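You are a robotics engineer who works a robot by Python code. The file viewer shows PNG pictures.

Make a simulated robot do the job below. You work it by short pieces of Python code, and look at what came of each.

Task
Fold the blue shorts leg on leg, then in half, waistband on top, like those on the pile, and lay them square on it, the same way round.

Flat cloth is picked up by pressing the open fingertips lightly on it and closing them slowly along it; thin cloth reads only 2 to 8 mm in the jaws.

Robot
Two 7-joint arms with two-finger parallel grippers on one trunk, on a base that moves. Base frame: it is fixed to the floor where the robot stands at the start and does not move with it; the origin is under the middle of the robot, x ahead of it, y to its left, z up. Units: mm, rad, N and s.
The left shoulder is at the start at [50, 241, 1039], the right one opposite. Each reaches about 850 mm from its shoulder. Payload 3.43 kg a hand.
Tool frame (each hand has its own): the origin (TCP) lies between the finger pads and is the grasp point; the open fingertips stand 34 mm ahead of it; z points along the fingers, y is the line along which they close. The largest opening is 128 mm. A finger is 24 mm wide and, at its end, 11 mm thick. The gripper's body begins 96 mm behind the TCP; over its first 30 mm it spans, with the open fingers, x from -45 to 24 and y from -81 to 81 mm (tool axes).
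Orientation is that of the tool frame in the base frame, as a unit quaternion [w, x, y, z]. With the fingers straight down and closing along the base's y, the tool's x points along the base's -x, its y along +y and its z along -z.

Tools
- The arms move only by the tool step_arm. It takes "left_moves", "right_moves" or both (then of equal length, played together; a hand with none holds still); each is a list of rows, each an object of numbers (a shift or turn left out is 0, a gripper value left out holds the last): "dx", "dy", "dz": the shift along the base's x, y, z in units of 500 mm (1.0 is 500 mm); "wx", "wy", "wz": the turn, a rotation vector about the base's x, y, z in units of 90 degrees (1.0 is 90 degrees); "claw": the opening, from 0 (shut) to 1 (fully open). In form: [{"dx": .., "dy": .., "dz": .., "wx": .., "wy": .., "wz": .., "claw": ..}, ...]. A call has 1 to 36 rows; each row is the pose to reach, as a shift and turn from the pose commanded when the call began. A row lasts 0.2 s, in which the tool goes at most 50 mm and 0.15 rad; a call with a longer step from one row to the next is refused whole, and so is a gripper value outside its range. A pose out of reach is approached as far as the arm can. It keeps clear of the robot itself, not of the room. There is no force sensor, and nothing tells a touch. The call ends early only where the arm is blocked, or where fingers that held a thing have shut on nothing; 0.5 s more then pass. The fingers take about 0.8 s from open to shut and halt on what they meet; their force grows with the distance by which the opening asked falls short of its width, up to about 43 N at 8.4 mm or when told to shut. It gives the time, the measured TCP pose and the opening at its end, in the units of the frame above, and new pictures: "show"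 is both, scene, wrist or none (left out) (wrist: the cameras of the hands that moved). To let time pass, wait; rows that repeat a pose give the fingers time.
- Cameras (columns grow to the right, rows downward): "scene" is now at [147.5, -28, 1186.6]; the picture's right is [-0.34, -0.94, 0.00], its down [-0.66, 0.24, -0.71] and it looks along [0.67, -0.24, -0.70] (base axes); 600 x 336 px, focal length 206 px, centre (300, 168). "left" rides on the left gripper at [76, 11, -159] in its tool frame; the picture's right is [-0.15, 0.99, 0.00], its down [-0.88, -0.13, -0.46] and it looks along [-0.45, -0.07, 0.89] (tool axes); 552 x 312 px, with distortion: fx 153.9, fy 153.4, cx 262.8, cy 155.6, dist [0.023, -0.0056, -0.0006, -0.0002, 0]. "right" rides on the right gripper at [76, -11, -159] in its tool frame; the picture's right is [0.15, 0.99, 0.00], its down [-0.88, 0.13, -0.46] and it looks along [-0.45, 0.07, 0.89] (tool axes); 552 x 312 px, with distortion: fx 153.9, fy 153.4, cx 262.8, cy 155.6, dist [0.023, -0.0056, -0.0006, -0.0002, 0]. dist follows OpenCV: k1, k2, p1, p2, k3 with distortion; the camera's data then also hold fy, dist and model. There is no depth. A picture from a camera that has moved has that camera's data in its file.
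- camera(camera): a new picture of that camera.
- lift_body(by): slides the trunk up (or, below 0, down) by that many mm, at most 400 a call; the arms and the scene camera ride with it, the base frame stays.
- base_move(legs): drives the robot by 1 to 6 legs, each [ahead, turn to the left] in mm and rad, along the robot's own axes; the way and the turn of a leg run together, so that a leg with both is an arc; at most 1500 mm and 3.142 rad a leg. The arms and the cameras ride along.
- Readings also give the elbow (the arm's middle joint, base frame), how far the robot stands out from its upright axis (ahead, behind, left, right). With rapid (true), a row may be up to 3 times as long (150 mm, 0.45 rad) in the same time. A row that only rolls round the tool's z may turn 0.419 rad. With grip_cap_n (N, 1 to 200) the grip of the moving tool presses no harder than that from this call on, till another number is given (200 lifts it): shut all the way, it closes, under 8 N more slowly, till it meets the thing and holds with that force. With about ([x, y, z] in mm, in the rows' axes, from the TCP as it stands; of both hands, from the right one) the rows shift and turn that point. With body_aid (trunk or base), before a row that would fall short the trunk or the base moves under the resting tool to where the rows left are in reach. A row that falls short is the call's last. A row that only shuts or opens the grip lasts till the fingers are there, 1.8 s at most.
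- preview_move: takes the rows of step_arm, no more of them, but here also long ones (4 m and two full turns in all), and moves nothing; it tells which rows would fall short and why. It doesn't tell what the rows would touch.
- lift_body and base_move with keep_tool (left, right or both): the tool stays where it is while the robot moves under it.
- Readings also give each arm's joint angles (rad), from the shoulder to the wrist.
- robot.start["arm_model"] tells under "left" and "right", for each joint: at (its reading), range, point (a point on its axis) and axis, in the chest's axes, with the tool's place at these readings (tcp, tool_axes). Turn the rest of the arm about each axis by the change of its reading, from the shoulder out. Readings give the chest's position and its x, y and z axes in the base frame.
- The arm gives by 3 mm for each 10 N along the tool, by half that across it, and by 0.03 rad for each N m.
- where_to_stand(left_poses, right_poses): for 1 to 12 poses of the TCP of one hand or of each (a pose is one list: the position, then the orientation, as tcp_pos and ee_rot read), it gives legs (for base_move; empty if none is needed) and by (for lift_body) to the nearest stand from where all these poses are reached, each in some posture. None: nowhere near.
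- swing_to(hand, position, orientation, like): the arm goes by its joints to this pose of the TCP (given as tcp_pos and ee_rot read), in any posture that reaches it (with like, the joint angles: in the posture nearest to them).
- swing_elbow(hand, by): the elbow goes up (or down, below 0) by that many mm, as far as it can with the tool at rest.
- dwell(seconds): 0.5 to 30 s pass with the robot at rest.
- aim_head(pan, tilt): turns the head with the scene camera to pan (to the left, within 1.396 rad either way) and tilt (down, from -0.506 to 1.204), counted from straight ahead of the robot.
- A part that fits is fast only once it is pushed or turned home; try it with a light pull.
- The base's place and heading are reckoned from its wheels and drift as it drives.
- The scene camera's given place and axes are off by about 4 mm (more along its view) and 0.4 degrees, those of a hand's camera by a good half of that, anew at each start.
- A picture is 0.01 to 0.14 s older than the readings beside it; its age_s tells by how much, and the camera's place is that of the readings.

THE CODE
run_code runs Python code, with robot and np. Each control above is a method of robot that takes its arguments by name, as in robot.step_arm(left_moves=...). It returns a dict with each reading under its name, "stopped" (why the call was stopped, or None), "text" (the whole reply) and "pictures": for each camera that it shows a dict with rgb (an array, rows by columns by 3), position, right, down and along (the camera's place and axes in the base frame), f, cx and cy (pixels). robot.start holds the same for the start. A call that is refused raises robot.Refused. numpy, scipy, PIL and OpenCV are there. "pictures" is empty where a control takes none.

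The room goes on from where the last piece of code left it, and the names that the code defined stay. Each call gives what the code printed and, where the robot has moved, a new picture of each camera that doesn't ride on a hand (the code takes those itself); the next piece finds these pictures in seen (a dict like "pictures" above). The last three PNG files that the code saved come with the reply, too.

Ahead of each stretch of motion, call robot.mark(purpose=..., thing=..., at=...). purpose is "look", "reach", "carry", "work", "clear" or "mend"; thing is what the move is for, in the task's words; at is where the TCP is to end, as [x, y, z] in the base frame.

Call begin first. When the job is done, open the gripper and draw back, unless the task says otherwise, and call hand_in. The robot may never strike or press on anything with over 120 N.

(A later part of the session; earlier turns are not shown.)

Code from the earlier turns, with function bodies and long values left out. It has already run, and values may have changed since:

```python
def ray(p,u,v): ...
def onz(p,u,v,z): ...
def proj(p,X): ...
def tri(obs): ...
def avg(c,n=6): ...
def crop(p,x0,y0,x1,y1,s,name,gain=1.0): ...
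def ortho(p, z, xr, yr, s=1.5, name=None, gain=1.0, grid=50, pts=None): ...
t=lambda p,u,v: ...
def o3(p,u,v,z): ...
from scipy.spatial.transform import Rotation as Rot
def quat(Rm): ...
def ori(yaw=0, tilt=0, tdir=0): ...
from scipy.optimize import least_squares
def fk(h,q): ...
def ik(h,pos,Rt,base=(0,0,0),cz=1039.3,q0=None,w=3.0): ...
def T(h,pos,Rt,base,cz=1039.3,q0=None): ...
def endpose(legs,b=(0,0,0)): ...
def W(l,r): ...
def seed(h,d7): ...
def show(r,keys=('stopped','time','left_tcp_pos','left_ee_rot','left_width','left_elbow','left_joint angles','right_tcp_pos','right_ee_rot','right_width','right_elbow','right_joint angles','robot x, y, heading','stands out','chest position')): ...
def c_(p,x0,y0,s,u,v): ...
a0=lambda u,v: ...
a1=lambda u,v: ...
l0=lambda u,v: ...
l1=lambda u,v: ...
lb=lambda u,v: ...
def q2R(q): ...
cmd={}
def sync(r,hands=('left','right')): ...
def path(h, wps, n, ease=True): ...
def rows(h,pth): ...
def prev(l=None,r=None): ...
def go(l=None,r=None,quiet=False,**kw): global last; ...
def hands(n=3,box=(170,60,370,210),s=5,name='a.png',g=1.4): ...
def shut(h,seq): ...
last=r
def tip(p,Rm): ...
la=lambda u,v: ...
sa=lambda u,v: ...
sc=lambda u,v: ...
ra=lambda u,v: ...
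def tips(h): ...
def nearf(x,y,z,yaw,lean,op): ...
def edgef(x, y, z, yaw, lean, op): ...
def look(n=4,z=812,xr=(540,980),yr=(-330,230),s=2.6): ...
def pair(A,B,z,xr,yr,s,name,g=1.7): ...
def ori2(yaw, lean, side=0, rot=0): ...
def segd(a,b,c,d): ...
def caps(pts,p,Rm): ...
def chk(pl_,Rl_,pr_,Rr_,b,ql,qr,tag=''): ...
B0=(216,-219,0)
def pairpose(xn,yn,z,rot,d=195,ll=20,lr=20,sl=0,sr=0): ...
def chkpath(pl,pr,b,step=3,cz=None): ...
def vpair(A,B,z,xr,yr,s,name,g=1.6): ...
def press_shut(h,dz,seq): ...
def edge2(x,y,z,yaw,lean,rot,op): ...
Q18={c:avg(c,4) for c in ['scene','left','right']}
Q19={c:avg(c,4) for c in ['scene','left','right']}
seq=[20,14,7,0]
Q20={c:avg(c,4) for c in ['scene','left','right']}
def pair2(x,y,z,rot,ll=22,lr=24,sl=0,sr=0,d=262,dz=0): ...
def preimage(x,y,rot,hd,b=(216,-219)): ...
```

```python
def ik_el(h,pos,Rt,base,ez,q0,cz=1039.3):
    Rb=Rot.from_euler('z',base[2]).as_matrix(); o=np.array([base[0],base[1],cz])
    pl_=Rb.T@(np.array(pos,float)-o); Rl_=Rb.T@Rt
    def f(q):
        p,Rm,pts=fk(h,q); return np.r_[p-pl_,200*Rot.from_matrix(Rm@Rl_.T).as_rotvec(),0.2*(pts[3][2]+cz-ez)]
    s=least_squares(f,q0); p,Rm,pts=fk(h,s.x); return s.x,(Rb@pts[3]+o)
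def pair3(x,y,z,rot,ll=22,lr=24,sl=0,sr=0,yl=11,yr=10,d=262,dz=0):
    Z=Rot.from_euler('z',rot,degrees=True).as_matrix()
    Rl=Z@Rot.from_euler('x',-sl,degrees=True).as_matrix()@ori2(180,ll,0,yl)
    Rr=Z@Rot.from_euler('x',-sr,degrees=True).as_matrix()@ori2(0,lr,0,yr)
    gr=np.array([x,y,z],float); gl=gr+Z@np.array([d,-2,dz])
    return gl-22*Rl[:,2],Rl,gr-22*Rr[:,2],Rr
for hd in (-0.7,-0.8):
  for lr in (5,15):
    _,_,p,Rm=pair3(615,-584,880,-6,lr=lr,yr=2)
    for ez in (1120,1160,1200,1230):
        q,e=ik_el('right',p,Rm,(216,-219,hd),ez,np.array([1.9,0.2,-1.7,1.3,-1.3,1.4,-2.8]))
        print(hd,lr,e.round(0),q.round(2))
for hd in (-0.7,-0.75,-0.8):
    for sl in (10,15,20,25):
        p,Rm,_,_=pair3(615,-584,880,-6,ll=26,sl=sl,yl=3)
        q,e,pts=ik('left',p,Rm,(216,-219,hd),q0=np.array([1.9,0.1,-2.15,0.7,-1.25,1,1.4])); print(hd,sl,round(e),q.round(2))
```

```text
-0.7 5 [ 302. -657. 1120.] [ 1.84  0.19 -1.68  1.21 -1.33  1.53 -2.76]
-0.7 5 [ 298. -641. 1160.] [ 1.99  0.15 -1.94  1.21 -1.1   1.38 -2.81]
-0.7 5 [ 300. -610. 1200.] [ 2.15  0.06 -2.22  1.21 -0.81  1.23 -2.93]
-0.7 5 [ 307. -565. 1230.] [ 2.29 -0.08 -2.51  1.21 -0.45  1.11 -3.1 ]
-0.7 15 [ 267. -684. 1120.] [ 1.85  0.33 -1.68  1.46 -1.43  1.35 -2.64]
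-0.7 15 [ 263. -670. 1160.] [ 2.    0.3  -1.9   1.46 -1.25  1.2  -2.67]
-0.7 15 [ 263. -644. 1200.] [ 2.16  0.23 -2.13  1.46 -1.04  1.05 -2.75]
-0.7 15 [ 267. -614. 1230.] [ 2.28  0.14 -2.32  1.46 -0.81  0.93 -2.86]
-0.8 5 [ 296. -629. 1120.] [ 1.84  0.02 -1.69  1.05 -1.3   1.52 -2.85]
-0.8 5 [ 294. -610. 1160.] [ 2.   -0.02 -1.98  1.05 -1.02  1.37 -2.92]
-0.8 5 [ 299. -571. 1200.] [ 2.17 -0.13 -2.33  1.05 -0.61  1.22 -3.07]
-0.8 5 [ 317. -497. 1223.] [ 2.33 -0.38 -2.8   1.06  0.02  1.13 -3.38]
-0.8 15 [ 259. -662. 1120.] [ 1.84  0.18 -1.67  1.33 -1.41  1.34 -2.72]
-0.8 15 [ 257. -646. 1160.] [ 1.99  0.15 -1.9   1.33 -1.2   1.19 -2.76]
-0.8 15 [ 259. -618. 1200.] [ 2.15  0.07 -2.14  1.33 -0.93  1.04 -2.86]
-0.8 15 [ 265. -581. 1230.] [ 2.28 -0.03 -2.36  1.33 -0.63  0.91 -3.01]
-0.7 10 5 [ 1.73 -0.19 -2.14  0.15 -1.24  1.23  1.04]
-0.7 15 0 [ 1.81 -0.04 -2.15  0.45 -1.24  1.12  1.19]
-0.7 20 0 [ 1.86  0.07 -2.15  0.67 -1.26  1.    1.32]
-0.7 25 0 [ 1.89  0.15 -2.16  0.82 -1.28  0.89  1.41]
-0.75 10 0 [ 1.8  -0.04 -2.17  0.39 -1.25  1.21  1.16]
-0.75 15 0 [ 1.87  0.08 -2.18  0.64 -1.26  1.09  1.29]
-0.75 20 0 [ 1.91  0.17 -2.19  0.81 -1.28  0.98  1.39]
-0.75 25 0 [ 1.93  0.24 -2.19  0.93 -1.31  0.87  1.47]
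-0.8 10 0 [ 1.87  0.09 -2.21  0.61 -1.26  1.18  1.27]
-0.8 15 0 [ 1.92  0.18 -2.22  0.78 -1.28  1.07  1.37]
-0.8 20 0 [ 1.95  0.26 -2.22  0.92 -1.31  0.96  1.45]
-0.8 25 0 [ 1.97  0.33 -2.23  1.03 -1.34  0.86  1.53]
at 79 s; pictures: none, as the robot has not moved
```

```python
HD=-0.78
xs,ys,rs=preimage(640,-368,-6,HD); print(xs,ys,rs)
def liftpose(f):
    g=f*f
    return pair3(631+(xs-631)*g,-70+(ys+70)*g,818.5+(1112-818.5)*f,rs*g,22+4*f,24,0,0,11-5*f,10-5*f,264-3*min(1,f*3))
def fromfn(fn,fs,cl=0,cr=0):
    L_=[];R_=[]
    for f in fs:
        a,b,c,d=fn(f); L_.append((a,b,cl)); R_.append((c,d,cr))
    return L_,R_
fs=np.linspace(0,1,11)[1:]; fs=0.42*(0.5*fs+0.5*(3*fs**2-2*fs**3))
pl,pr=fromfn(liftpose,fs)
prev(pl,pr)
robot.mark(purpose='work',thing='blue shorts: fold in half by lifting the cross-fold line',at=[float(v) for v in liftpose(1)[2]])
go(pl,pr)
Q21={c:avg(c,3) for c in ['scene','left','right']}
crop(Q21['left'],0,0,552,230,3,'a.png',1.4);crop(Q21['right'],0,0,552,230,3,'b.png',1.4)
crop(Q21['scene'],0,60,330,336,5,'c.png',1.7)
```

```text
622.2159735780667 -26.73564342285539 38.69070802020421
every row is in reach
left [879.6, -36.4, 962.5] err [-0.7 -0.7  0.6] [ 0.     0.001 -0.002] w 3.4 elbow [531.0, 93.0, 1185.0] [2.112, 0.284, -2.154, 1.056, -1.25, 1.248, 0.93]
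right [620.9, -64.4, 962.2] err [0.1 0.2 0.3] [ 0.001  0.002 -0.   ] w 5.0 elbow [519.0, -388.0, 1206.0] [2.162, -0.169, -1.667, 1.491, -1.384, 1.356, -1.731]
at 82 s; pictures: scene, a.png, b.png, c.png
```

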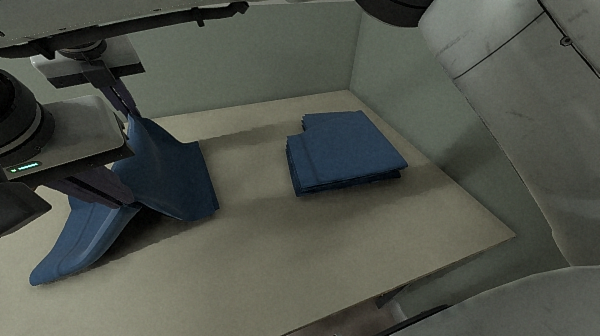

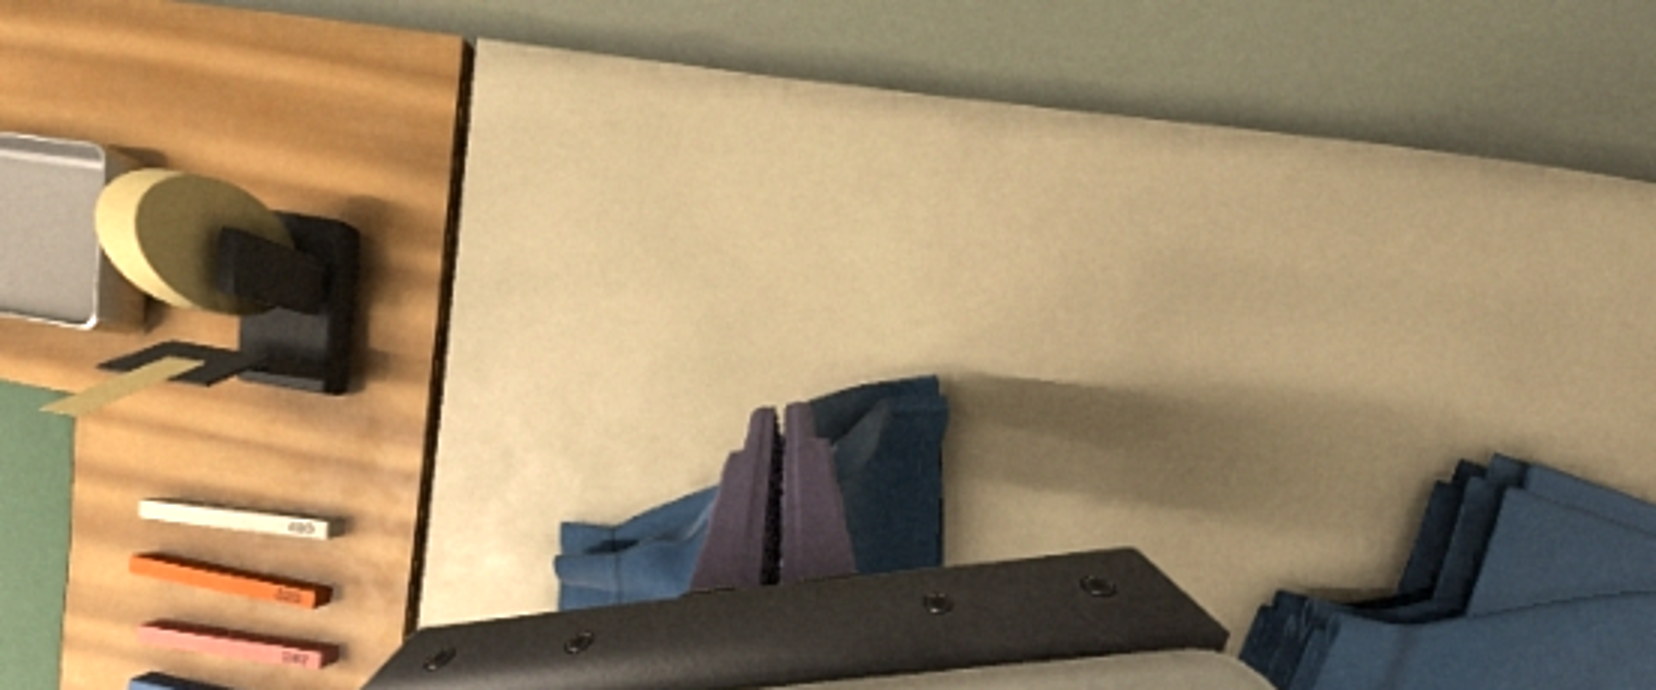

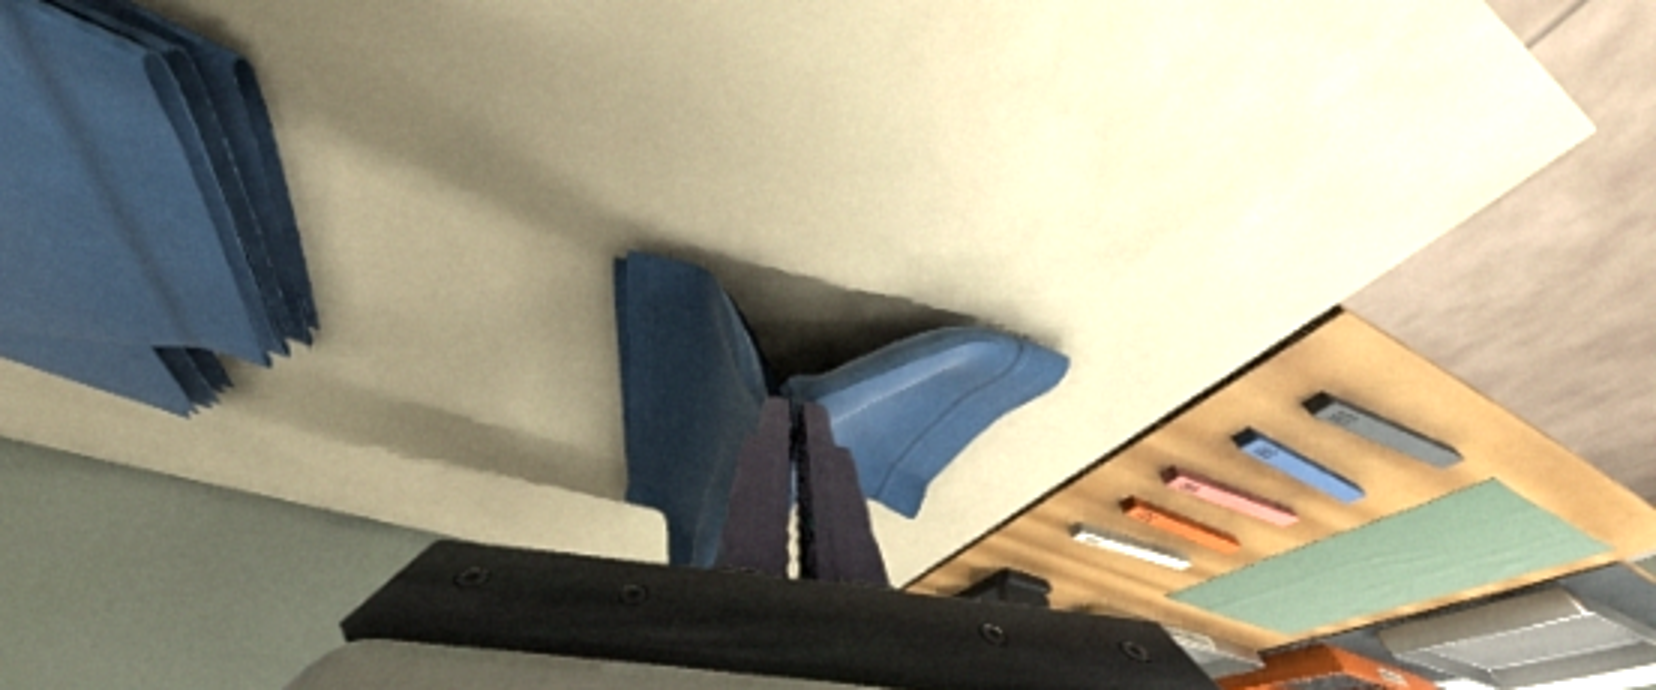

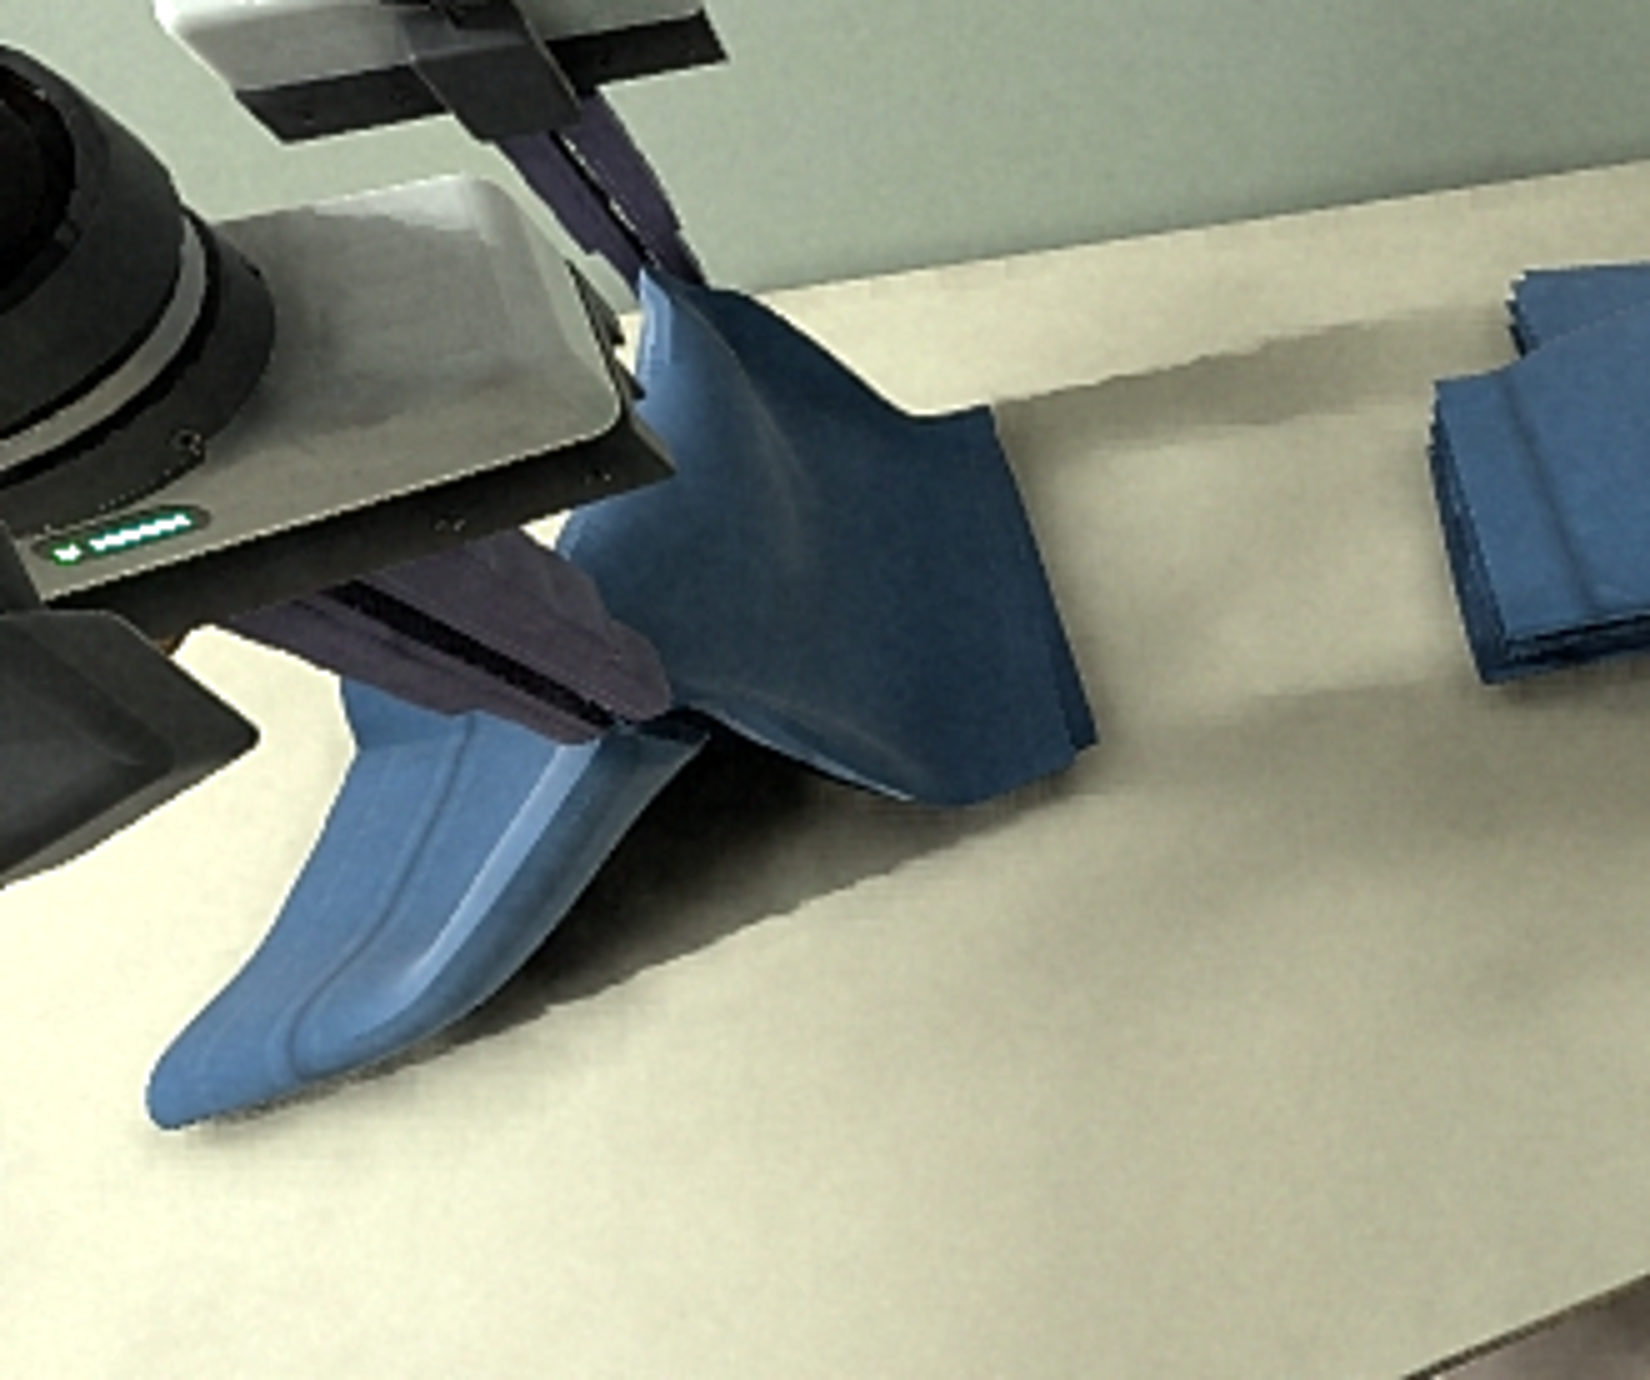

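```python
Q21={c:avg(c,8) for c in ['scene','left','right']}
crop(Q21['scene'],90,170,170,230,16,'a.png',2.2)
crop(Q21['right'],230,105,300,175,16,'b.png',2.2)
crop(Q21['scene'],105,90,175,150,16,'c.png',2.2)
r_=robot.camera(camera='scene'); print(r_['right_width'],r_['left_width'])
```

```text
Traceback (most recent call last):
  File "code48", line 6, in <module>
    r_=robot.camera(camera='scene'); print(r_['right_width'],r_['left_width'])
                                           ~~^^^^^^^^^^^^^^^
KeyError: 'right_width'
at 82 s; pictures: a.png, b.png, c.png
```

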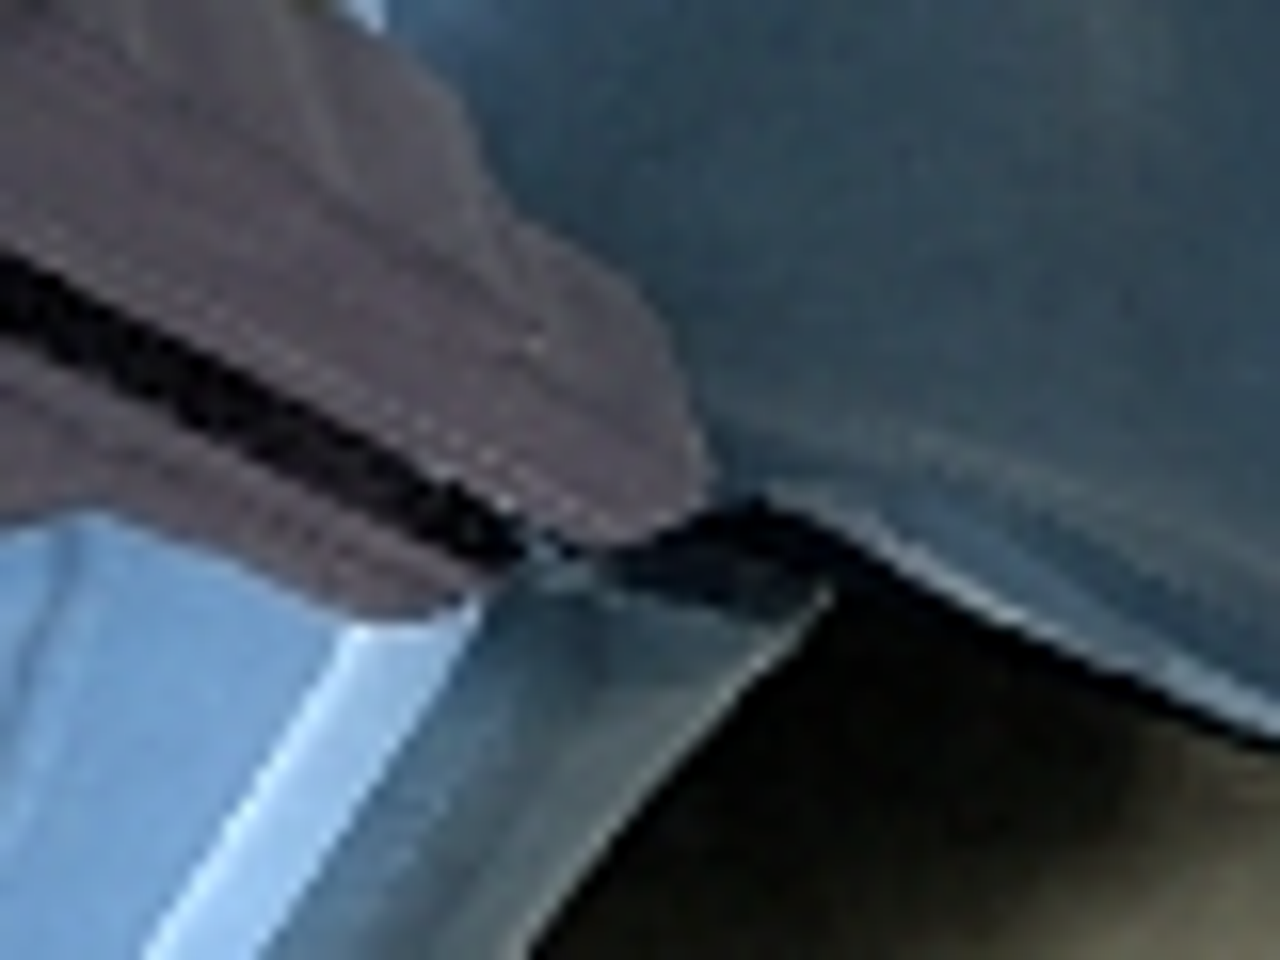

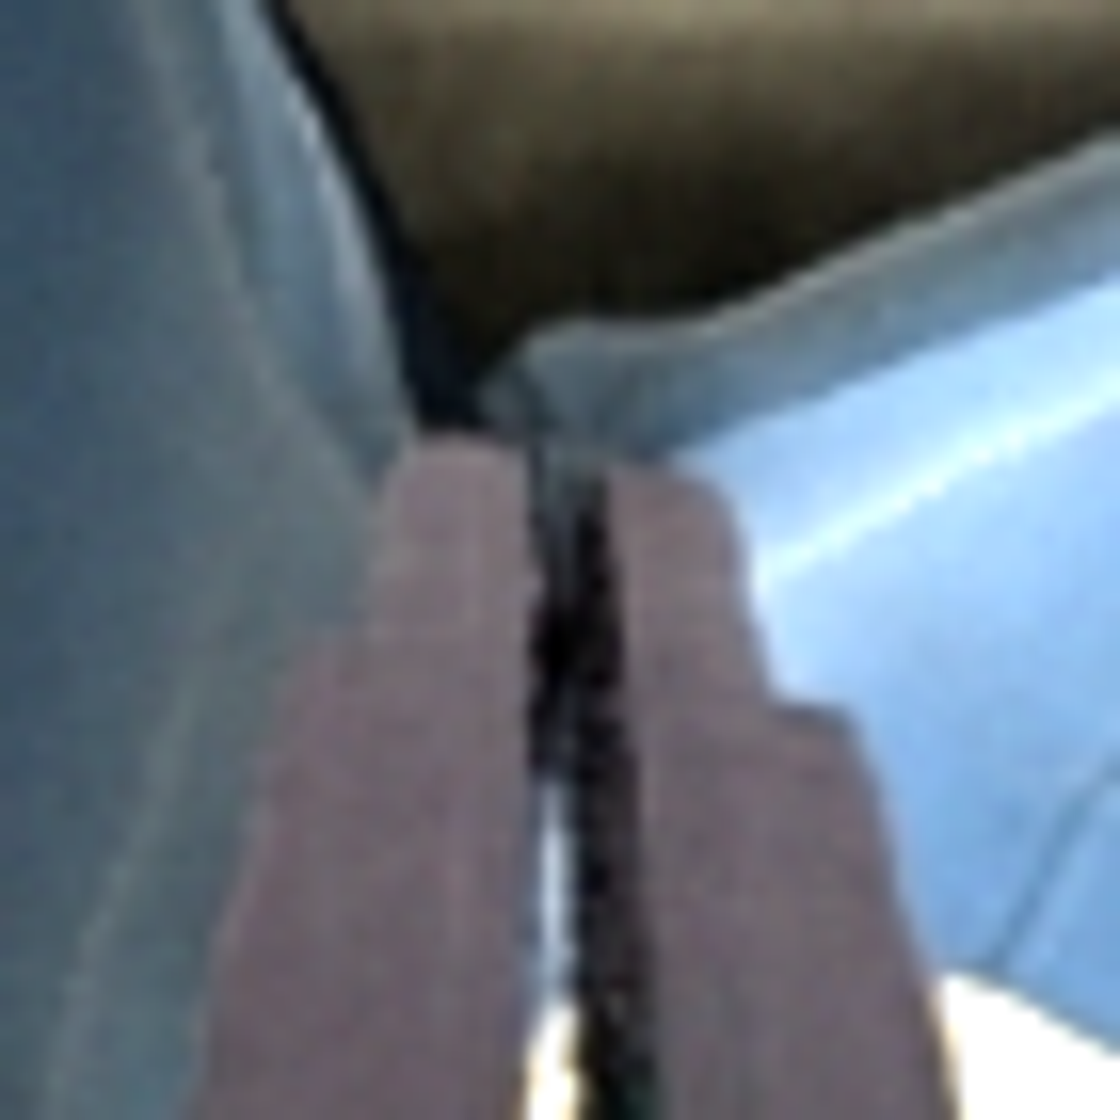

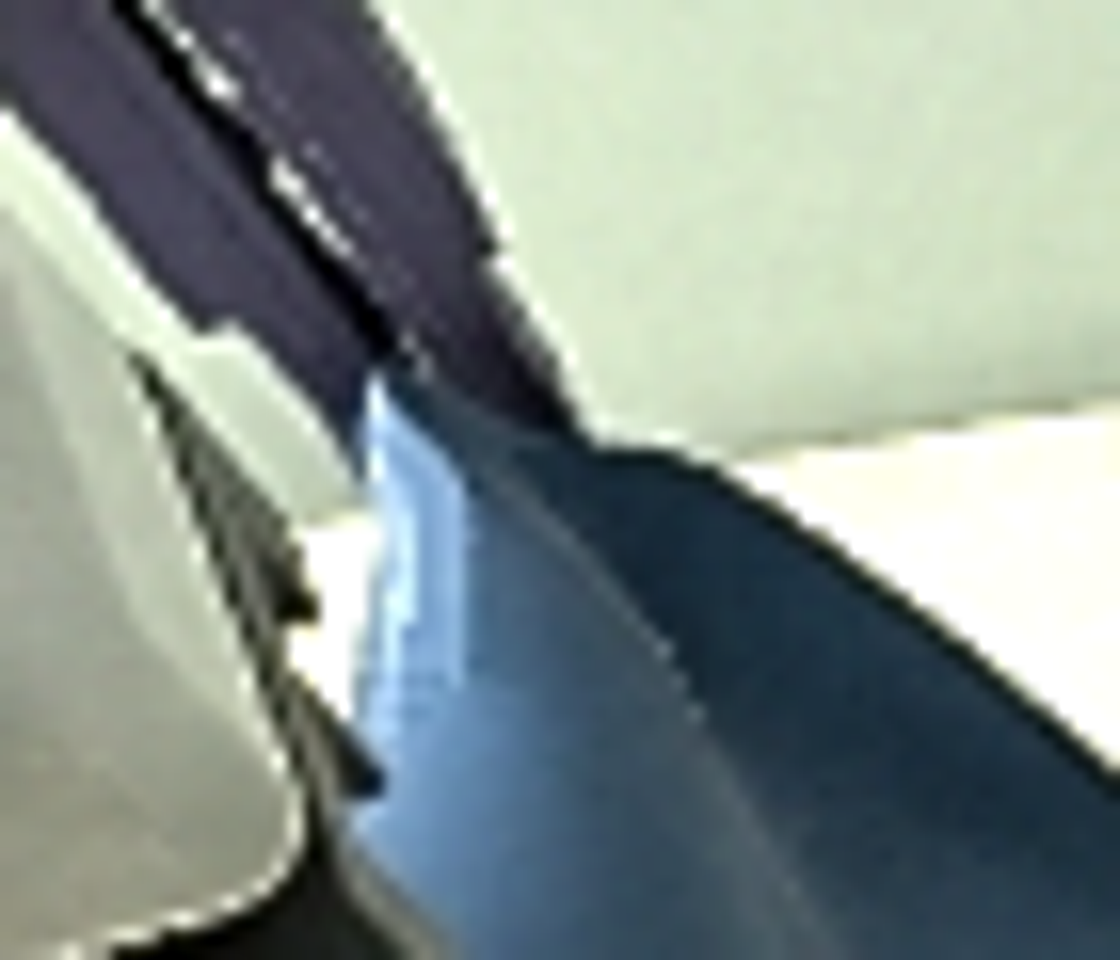

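```python
fs=np.linspace(0,1,19)[1:]; fs=0.42+0.58*(0.4*fs+0.6*(3*fs**2-2*fs**3))
pl,pr=fromfn(liftpose,fs)
prev(pl,pr)
go(pl,pr)
Q22={c:avg(c,3) for c in ['scene','left','right']}
crop(Q22['left'],0,0,552,230,3,'a.png',1.4);crop(Q22['right'],0,0,552,230,3,'b.png',1.4)
crop(Q22['scene'],0,0,330,336,4,'c.png',1.7)
```

```text
every row is in reach
left [820.4, 127.9, 1132.1] err [ 0.1 -0.2  0.3] [0.    0.006 0.002] w 3.1 elbow [476.0, 130.0, 1240.0] [2.374, 0.41, -2.185, 0.857, -1.283, 1.665, 1.025]
right [615.4, -33.3, 1131.7] err [-0.3 -0.4 -0.4] [ 0.003 -0.005  0.   ] w 5.0 elbow [492.0, -375.0, 1235.0] [2.271, -0.216, -1.363, 1.042, -1.234, 1.576, -2.512]
at 87 s; pictures: scene, a.png, b.png, c.png
```

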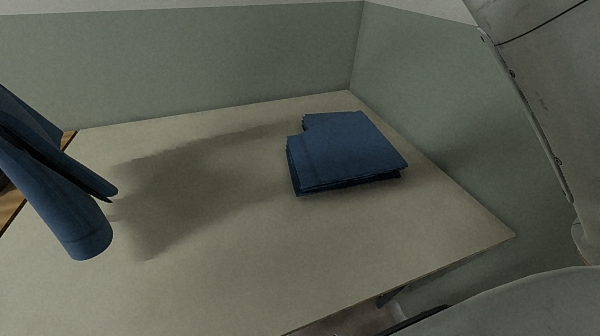

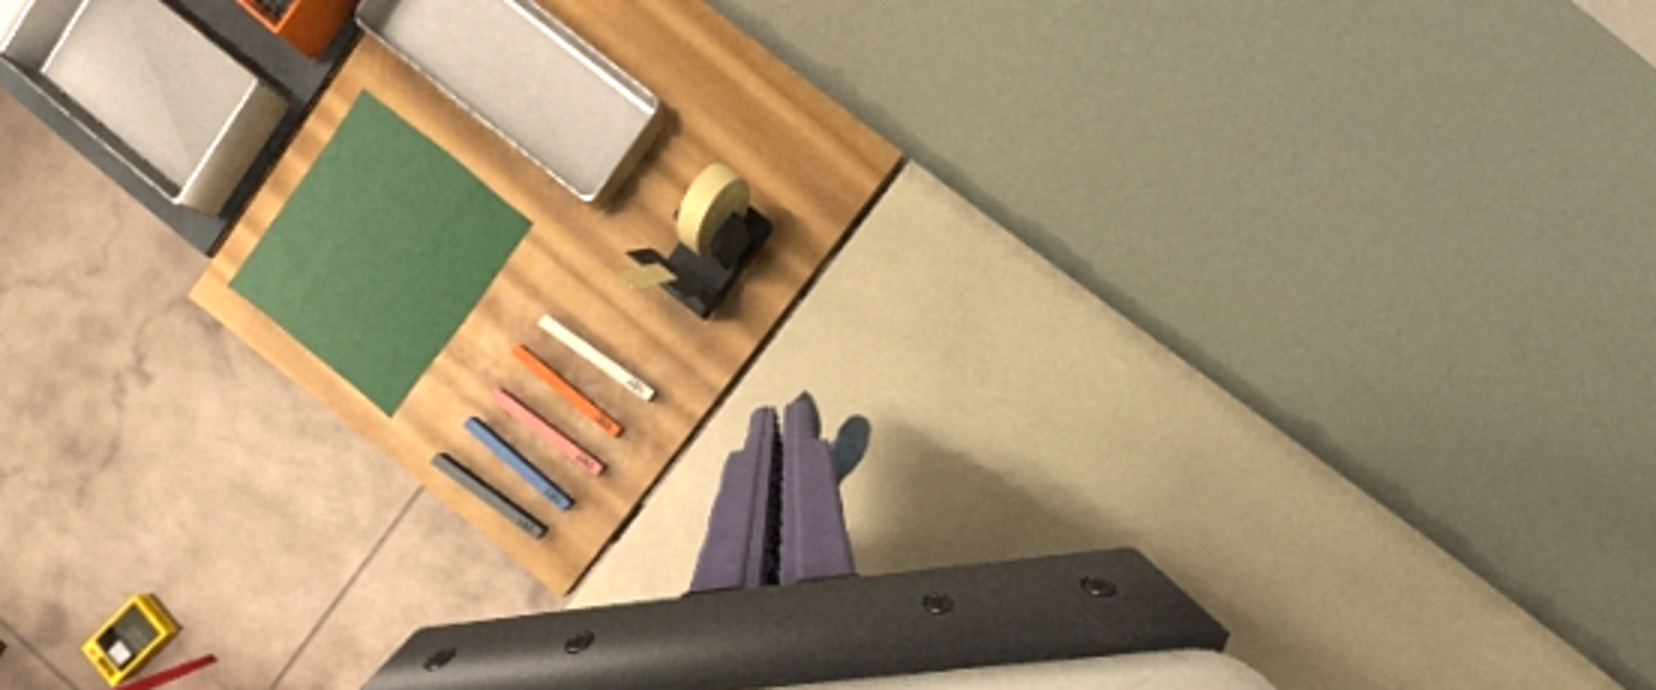

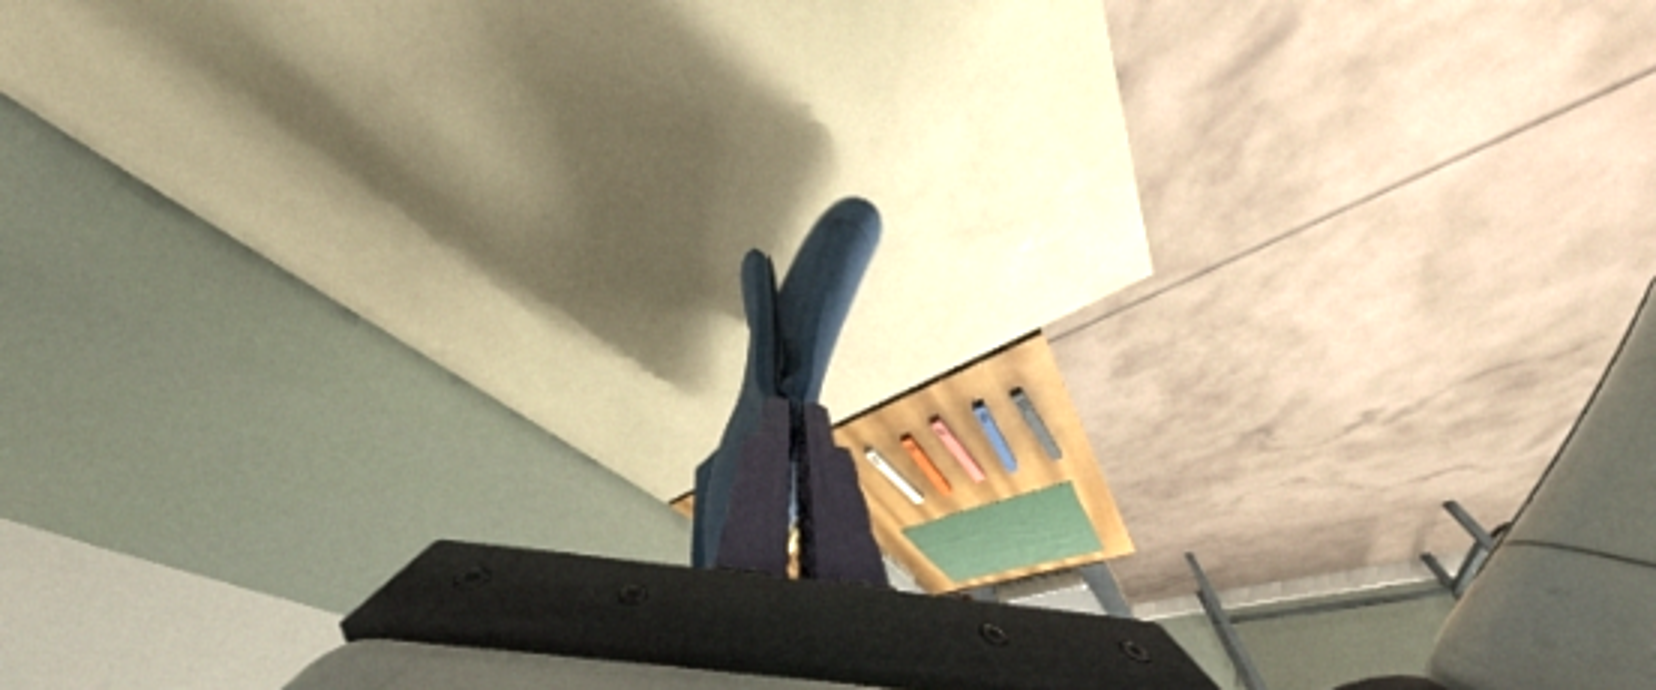

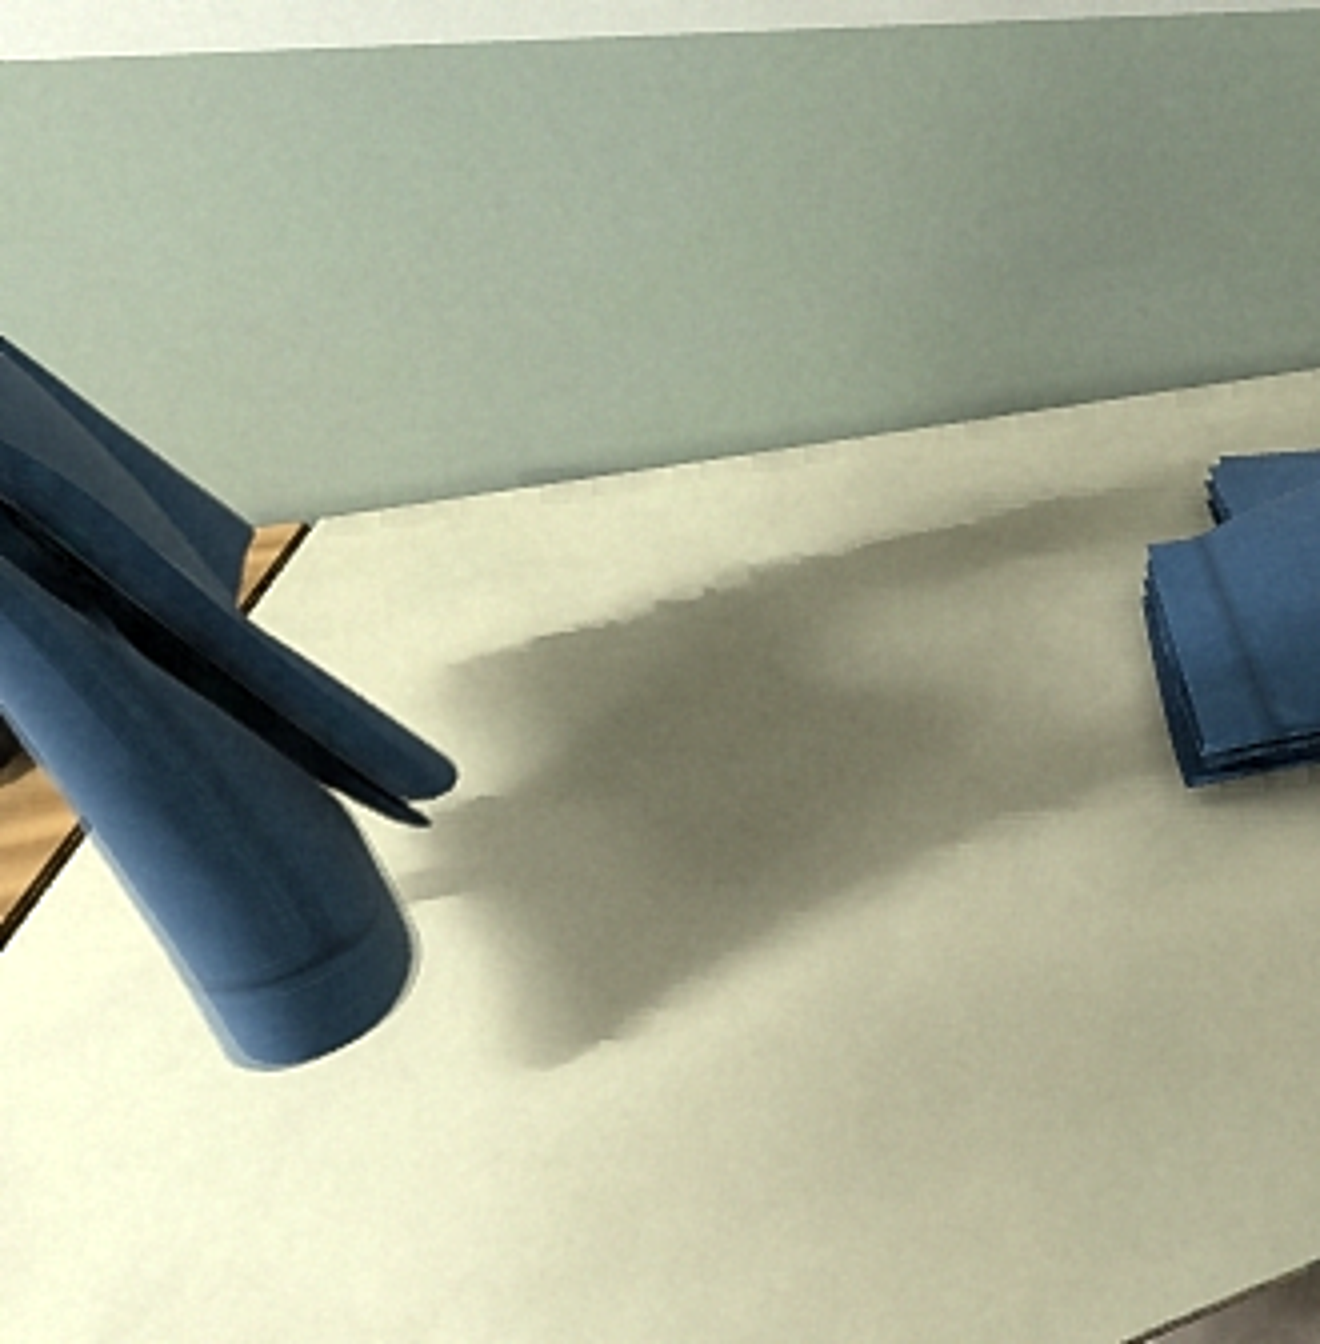

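```python
print('waist bottom',tri([c_(Q22['scene'],0,0,4,300,1065),t(Q22['right'],858,197)]),'hem inner',tri([c_(Q22['scene'],0,0,4,450,785),t(Q22['right'],753,250)]))
robot.mark(purpose='carry',thing='folded blue shorts to the pile',at=[610,-584,902])
r=robot.base_move(legs=[[0,HD]]); show(r); sync(r); last=r
r=robot.aim_head(pan=0.35,tilt=0.8); last=r
Q23={c:avg(c,4) for c in ['scene','left','right']}
crop(Q23['left'],0,0,552,230,3,'a.png',1.4);crop(Q23['right'],0,0,552,230,3,'b.png',1.4)
crop(Q23['scene'],0,0,600,336,3,'c.png',1.5)
```

```text
waist bottom (array([579.8,  -1.7, 889.4]), [14.2, 14.2]) hem inner (array([658.1, -36.5, 923.3]), [3.2, 3.2])
stopped : None
time : 89.4
left_tcp_pos : [886.5, -405.9, 1131.5]
left_ee_rot : [0.003, 0.975, -0.009, 0.224]
left_width : 3.1
left_elbow : [648.0, -156.0, 1241.0]
left_joint angles : [2.379, 0.421, -2.182, 0.874, -1.285, 1.656, 1.028]
right_tcp_pos : [628.2, -373.1, 1131.2]
right_ee_rot : [0.21, 0.014, 0.978, -0.002]
right_width : 5.0
right_elbow : [299.0, -525.0, 1234.0]
right_joint angles : [2.269, -0.218, -1.361, 1.038, -1.232, 1.578, -2.513]
robot x, y, heading : [216.7, -216.4, -0.792]
stands out : [640.0, 280.0, 420.0, 300.0]
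chest position : [215.6, -219.6, 1039.2]
at 92 s; pictures: scene, a.png, b.png, c.png
```

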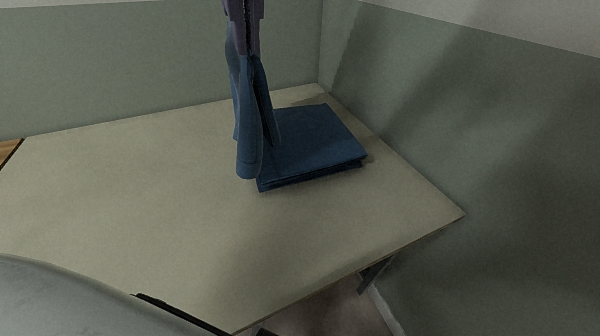

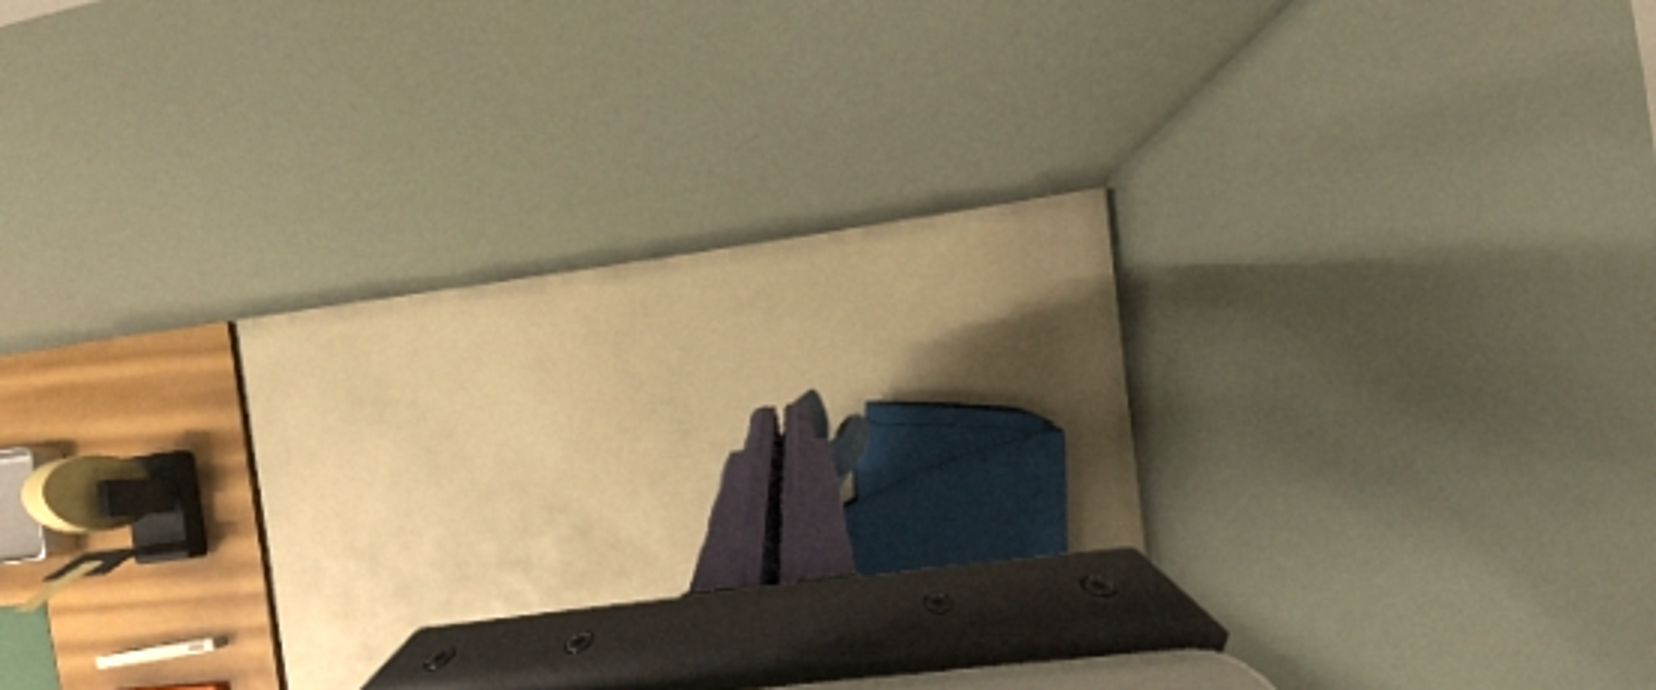

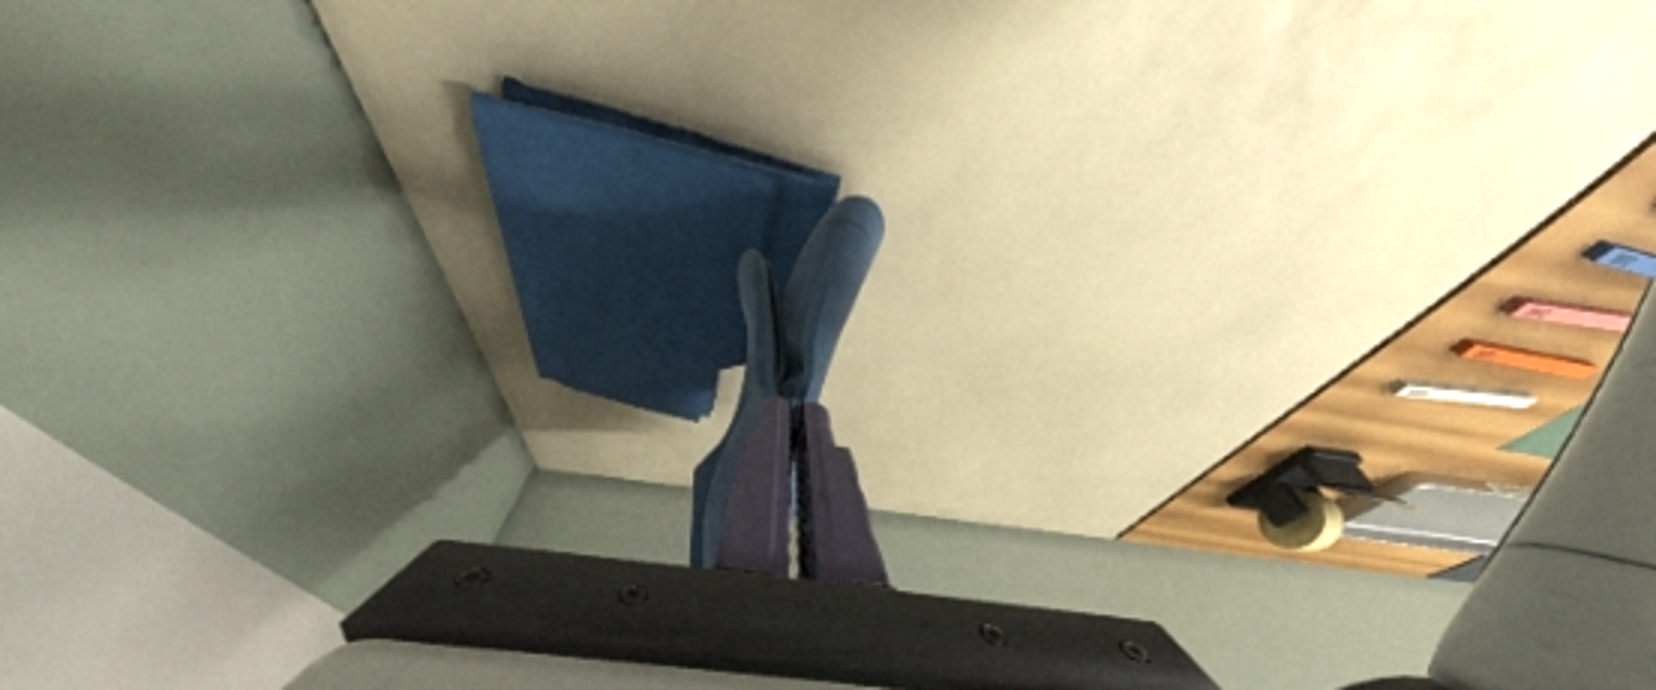

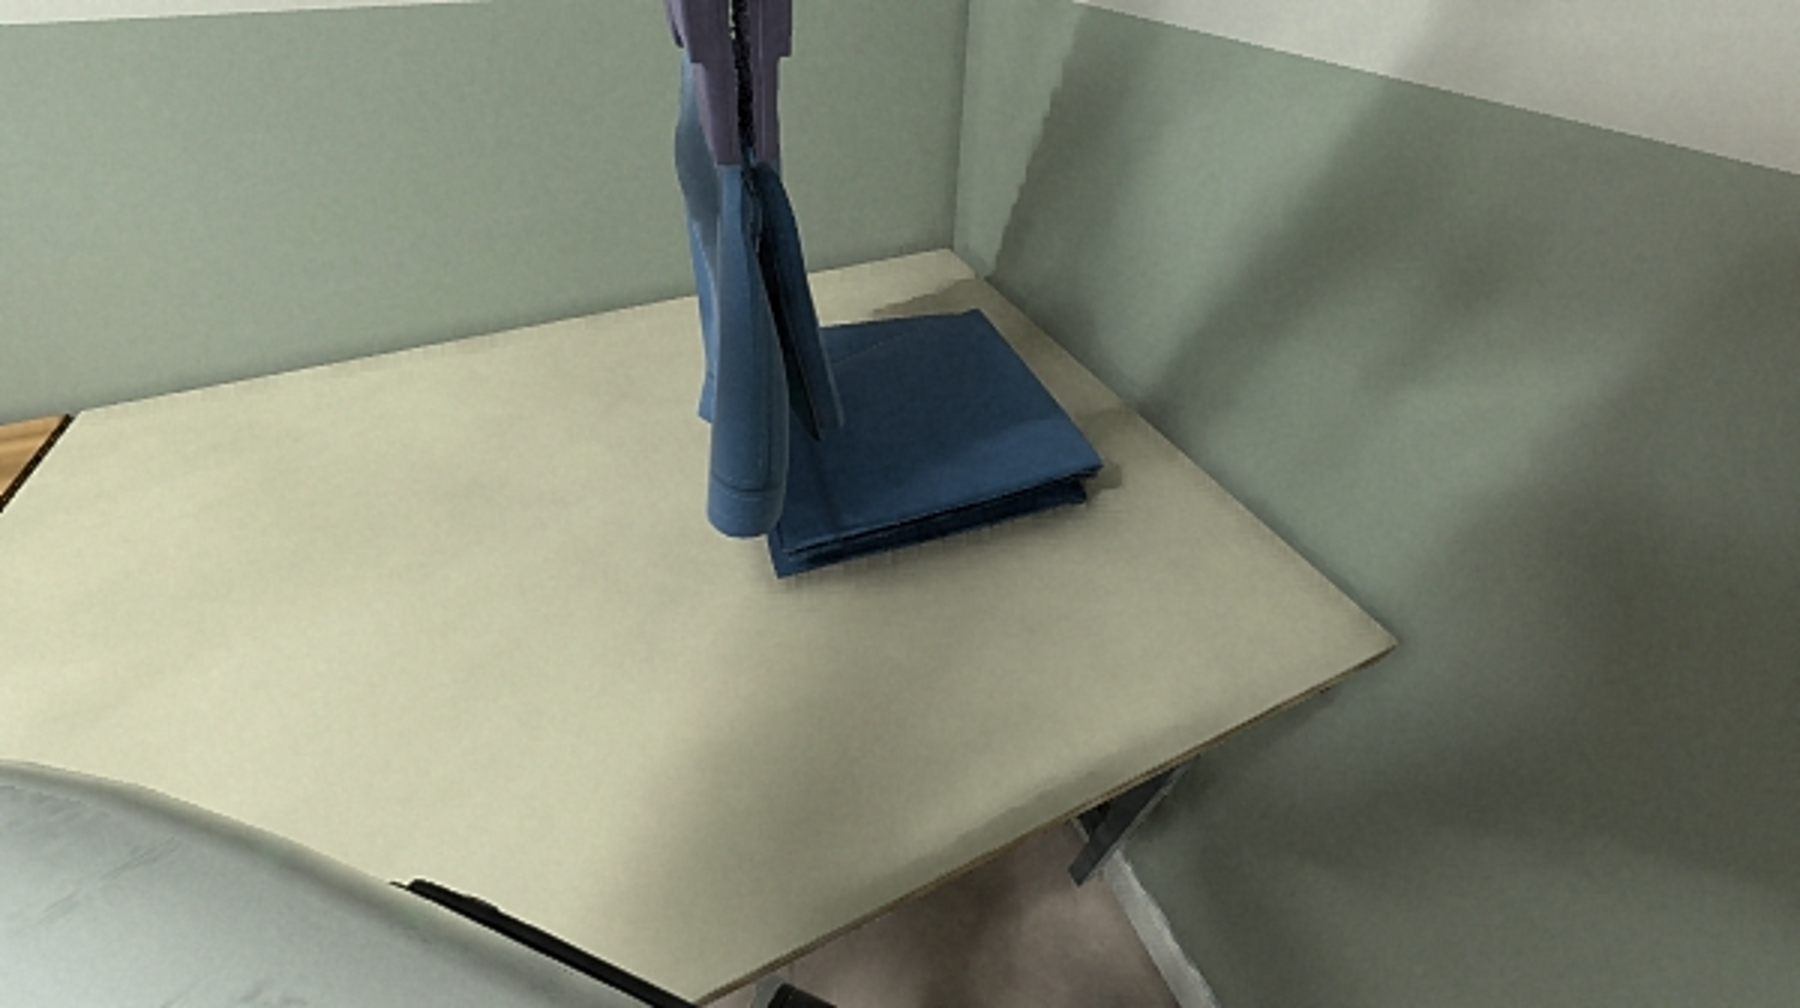

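```python
L23,R23,S23=Q23['left'],Q23['right'],Q23['scene']
print('pile fold near',tri([t(R23,472,93),t(S23,1102,466)]))
print('pile waist near',tri([t(R23,839,177),t(S23,783,549)]))
print('pile fold far',tri([t(R23,539,375),t(S23,978,310),t(L23,1063,431)]))
print('pile hem far',tri([t(R23,699,421),t(L23,866,403)]))
print('bottom near right',tri([t(R23,506,77),t(S23,1086,500)]))
print('waist crease bottom',tri([t(R23,860,197),t(S23,742,537)]))
print('hem inner lower leg',tri([t(R23,765,255),t(S23,818,440)]),'upper',tri([t(R23,750,250),t(S23,836,428)]))
print('table corner',o3(S23,1396,641,801),tri([t(R23,537,468),t(S23,948,249),t(L23,1107,189)]))
ortho(R23,849,(560,960),(-700,-280),3,'a.png',1.9,grid=25)
ortho(L23,849,(660,1000),(-700,-280),3,'b.png',1.9,grid=25)
crop(S23,215,10,375,200,6,'c.png',2.0)
for h in ('left','right'): print(h,cmd[h][0]+22*cmd[h][1][:,2])
```

```text
pile fold near (array([ 613.5, -621.5,  835.3]), [0.9, 0.9])
pile waist near (array([ 626.9, -350.2,  850.8]), [1.2, 1.2])
pile fold far (array([ 875.9, -654.7,  841.3]), [1.0, 1.3, 0.3])
pile hem far (array([ 933.7, -474.9,  830. ]), [1.1, 1.1])
bottom near right (array([ 609.1, -609.7,  803.7]), [0.6, 0.6])
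waist crease bottom (array([ 634.5, -329.6,  865.6]), [4.9, 4.9])
hem inner lower leg (array([ 669. , -398.1,  901.1]), [2.6, 2.6]) upper (array([ 659.4, -408.7,  915.3]), [2.1, 2.1])
table corner [ 402. -724.  801.] (array([1115.4, -748.7,  800.6]), [2.0, 2.7, 1.9])
left [ 896.09985853 -406.11721047 1111.7061743 ]
right [ 637.22840973 -373.31525524 1111.13905578]
at 92 s; pictures: a.png, b.png, c.png
```

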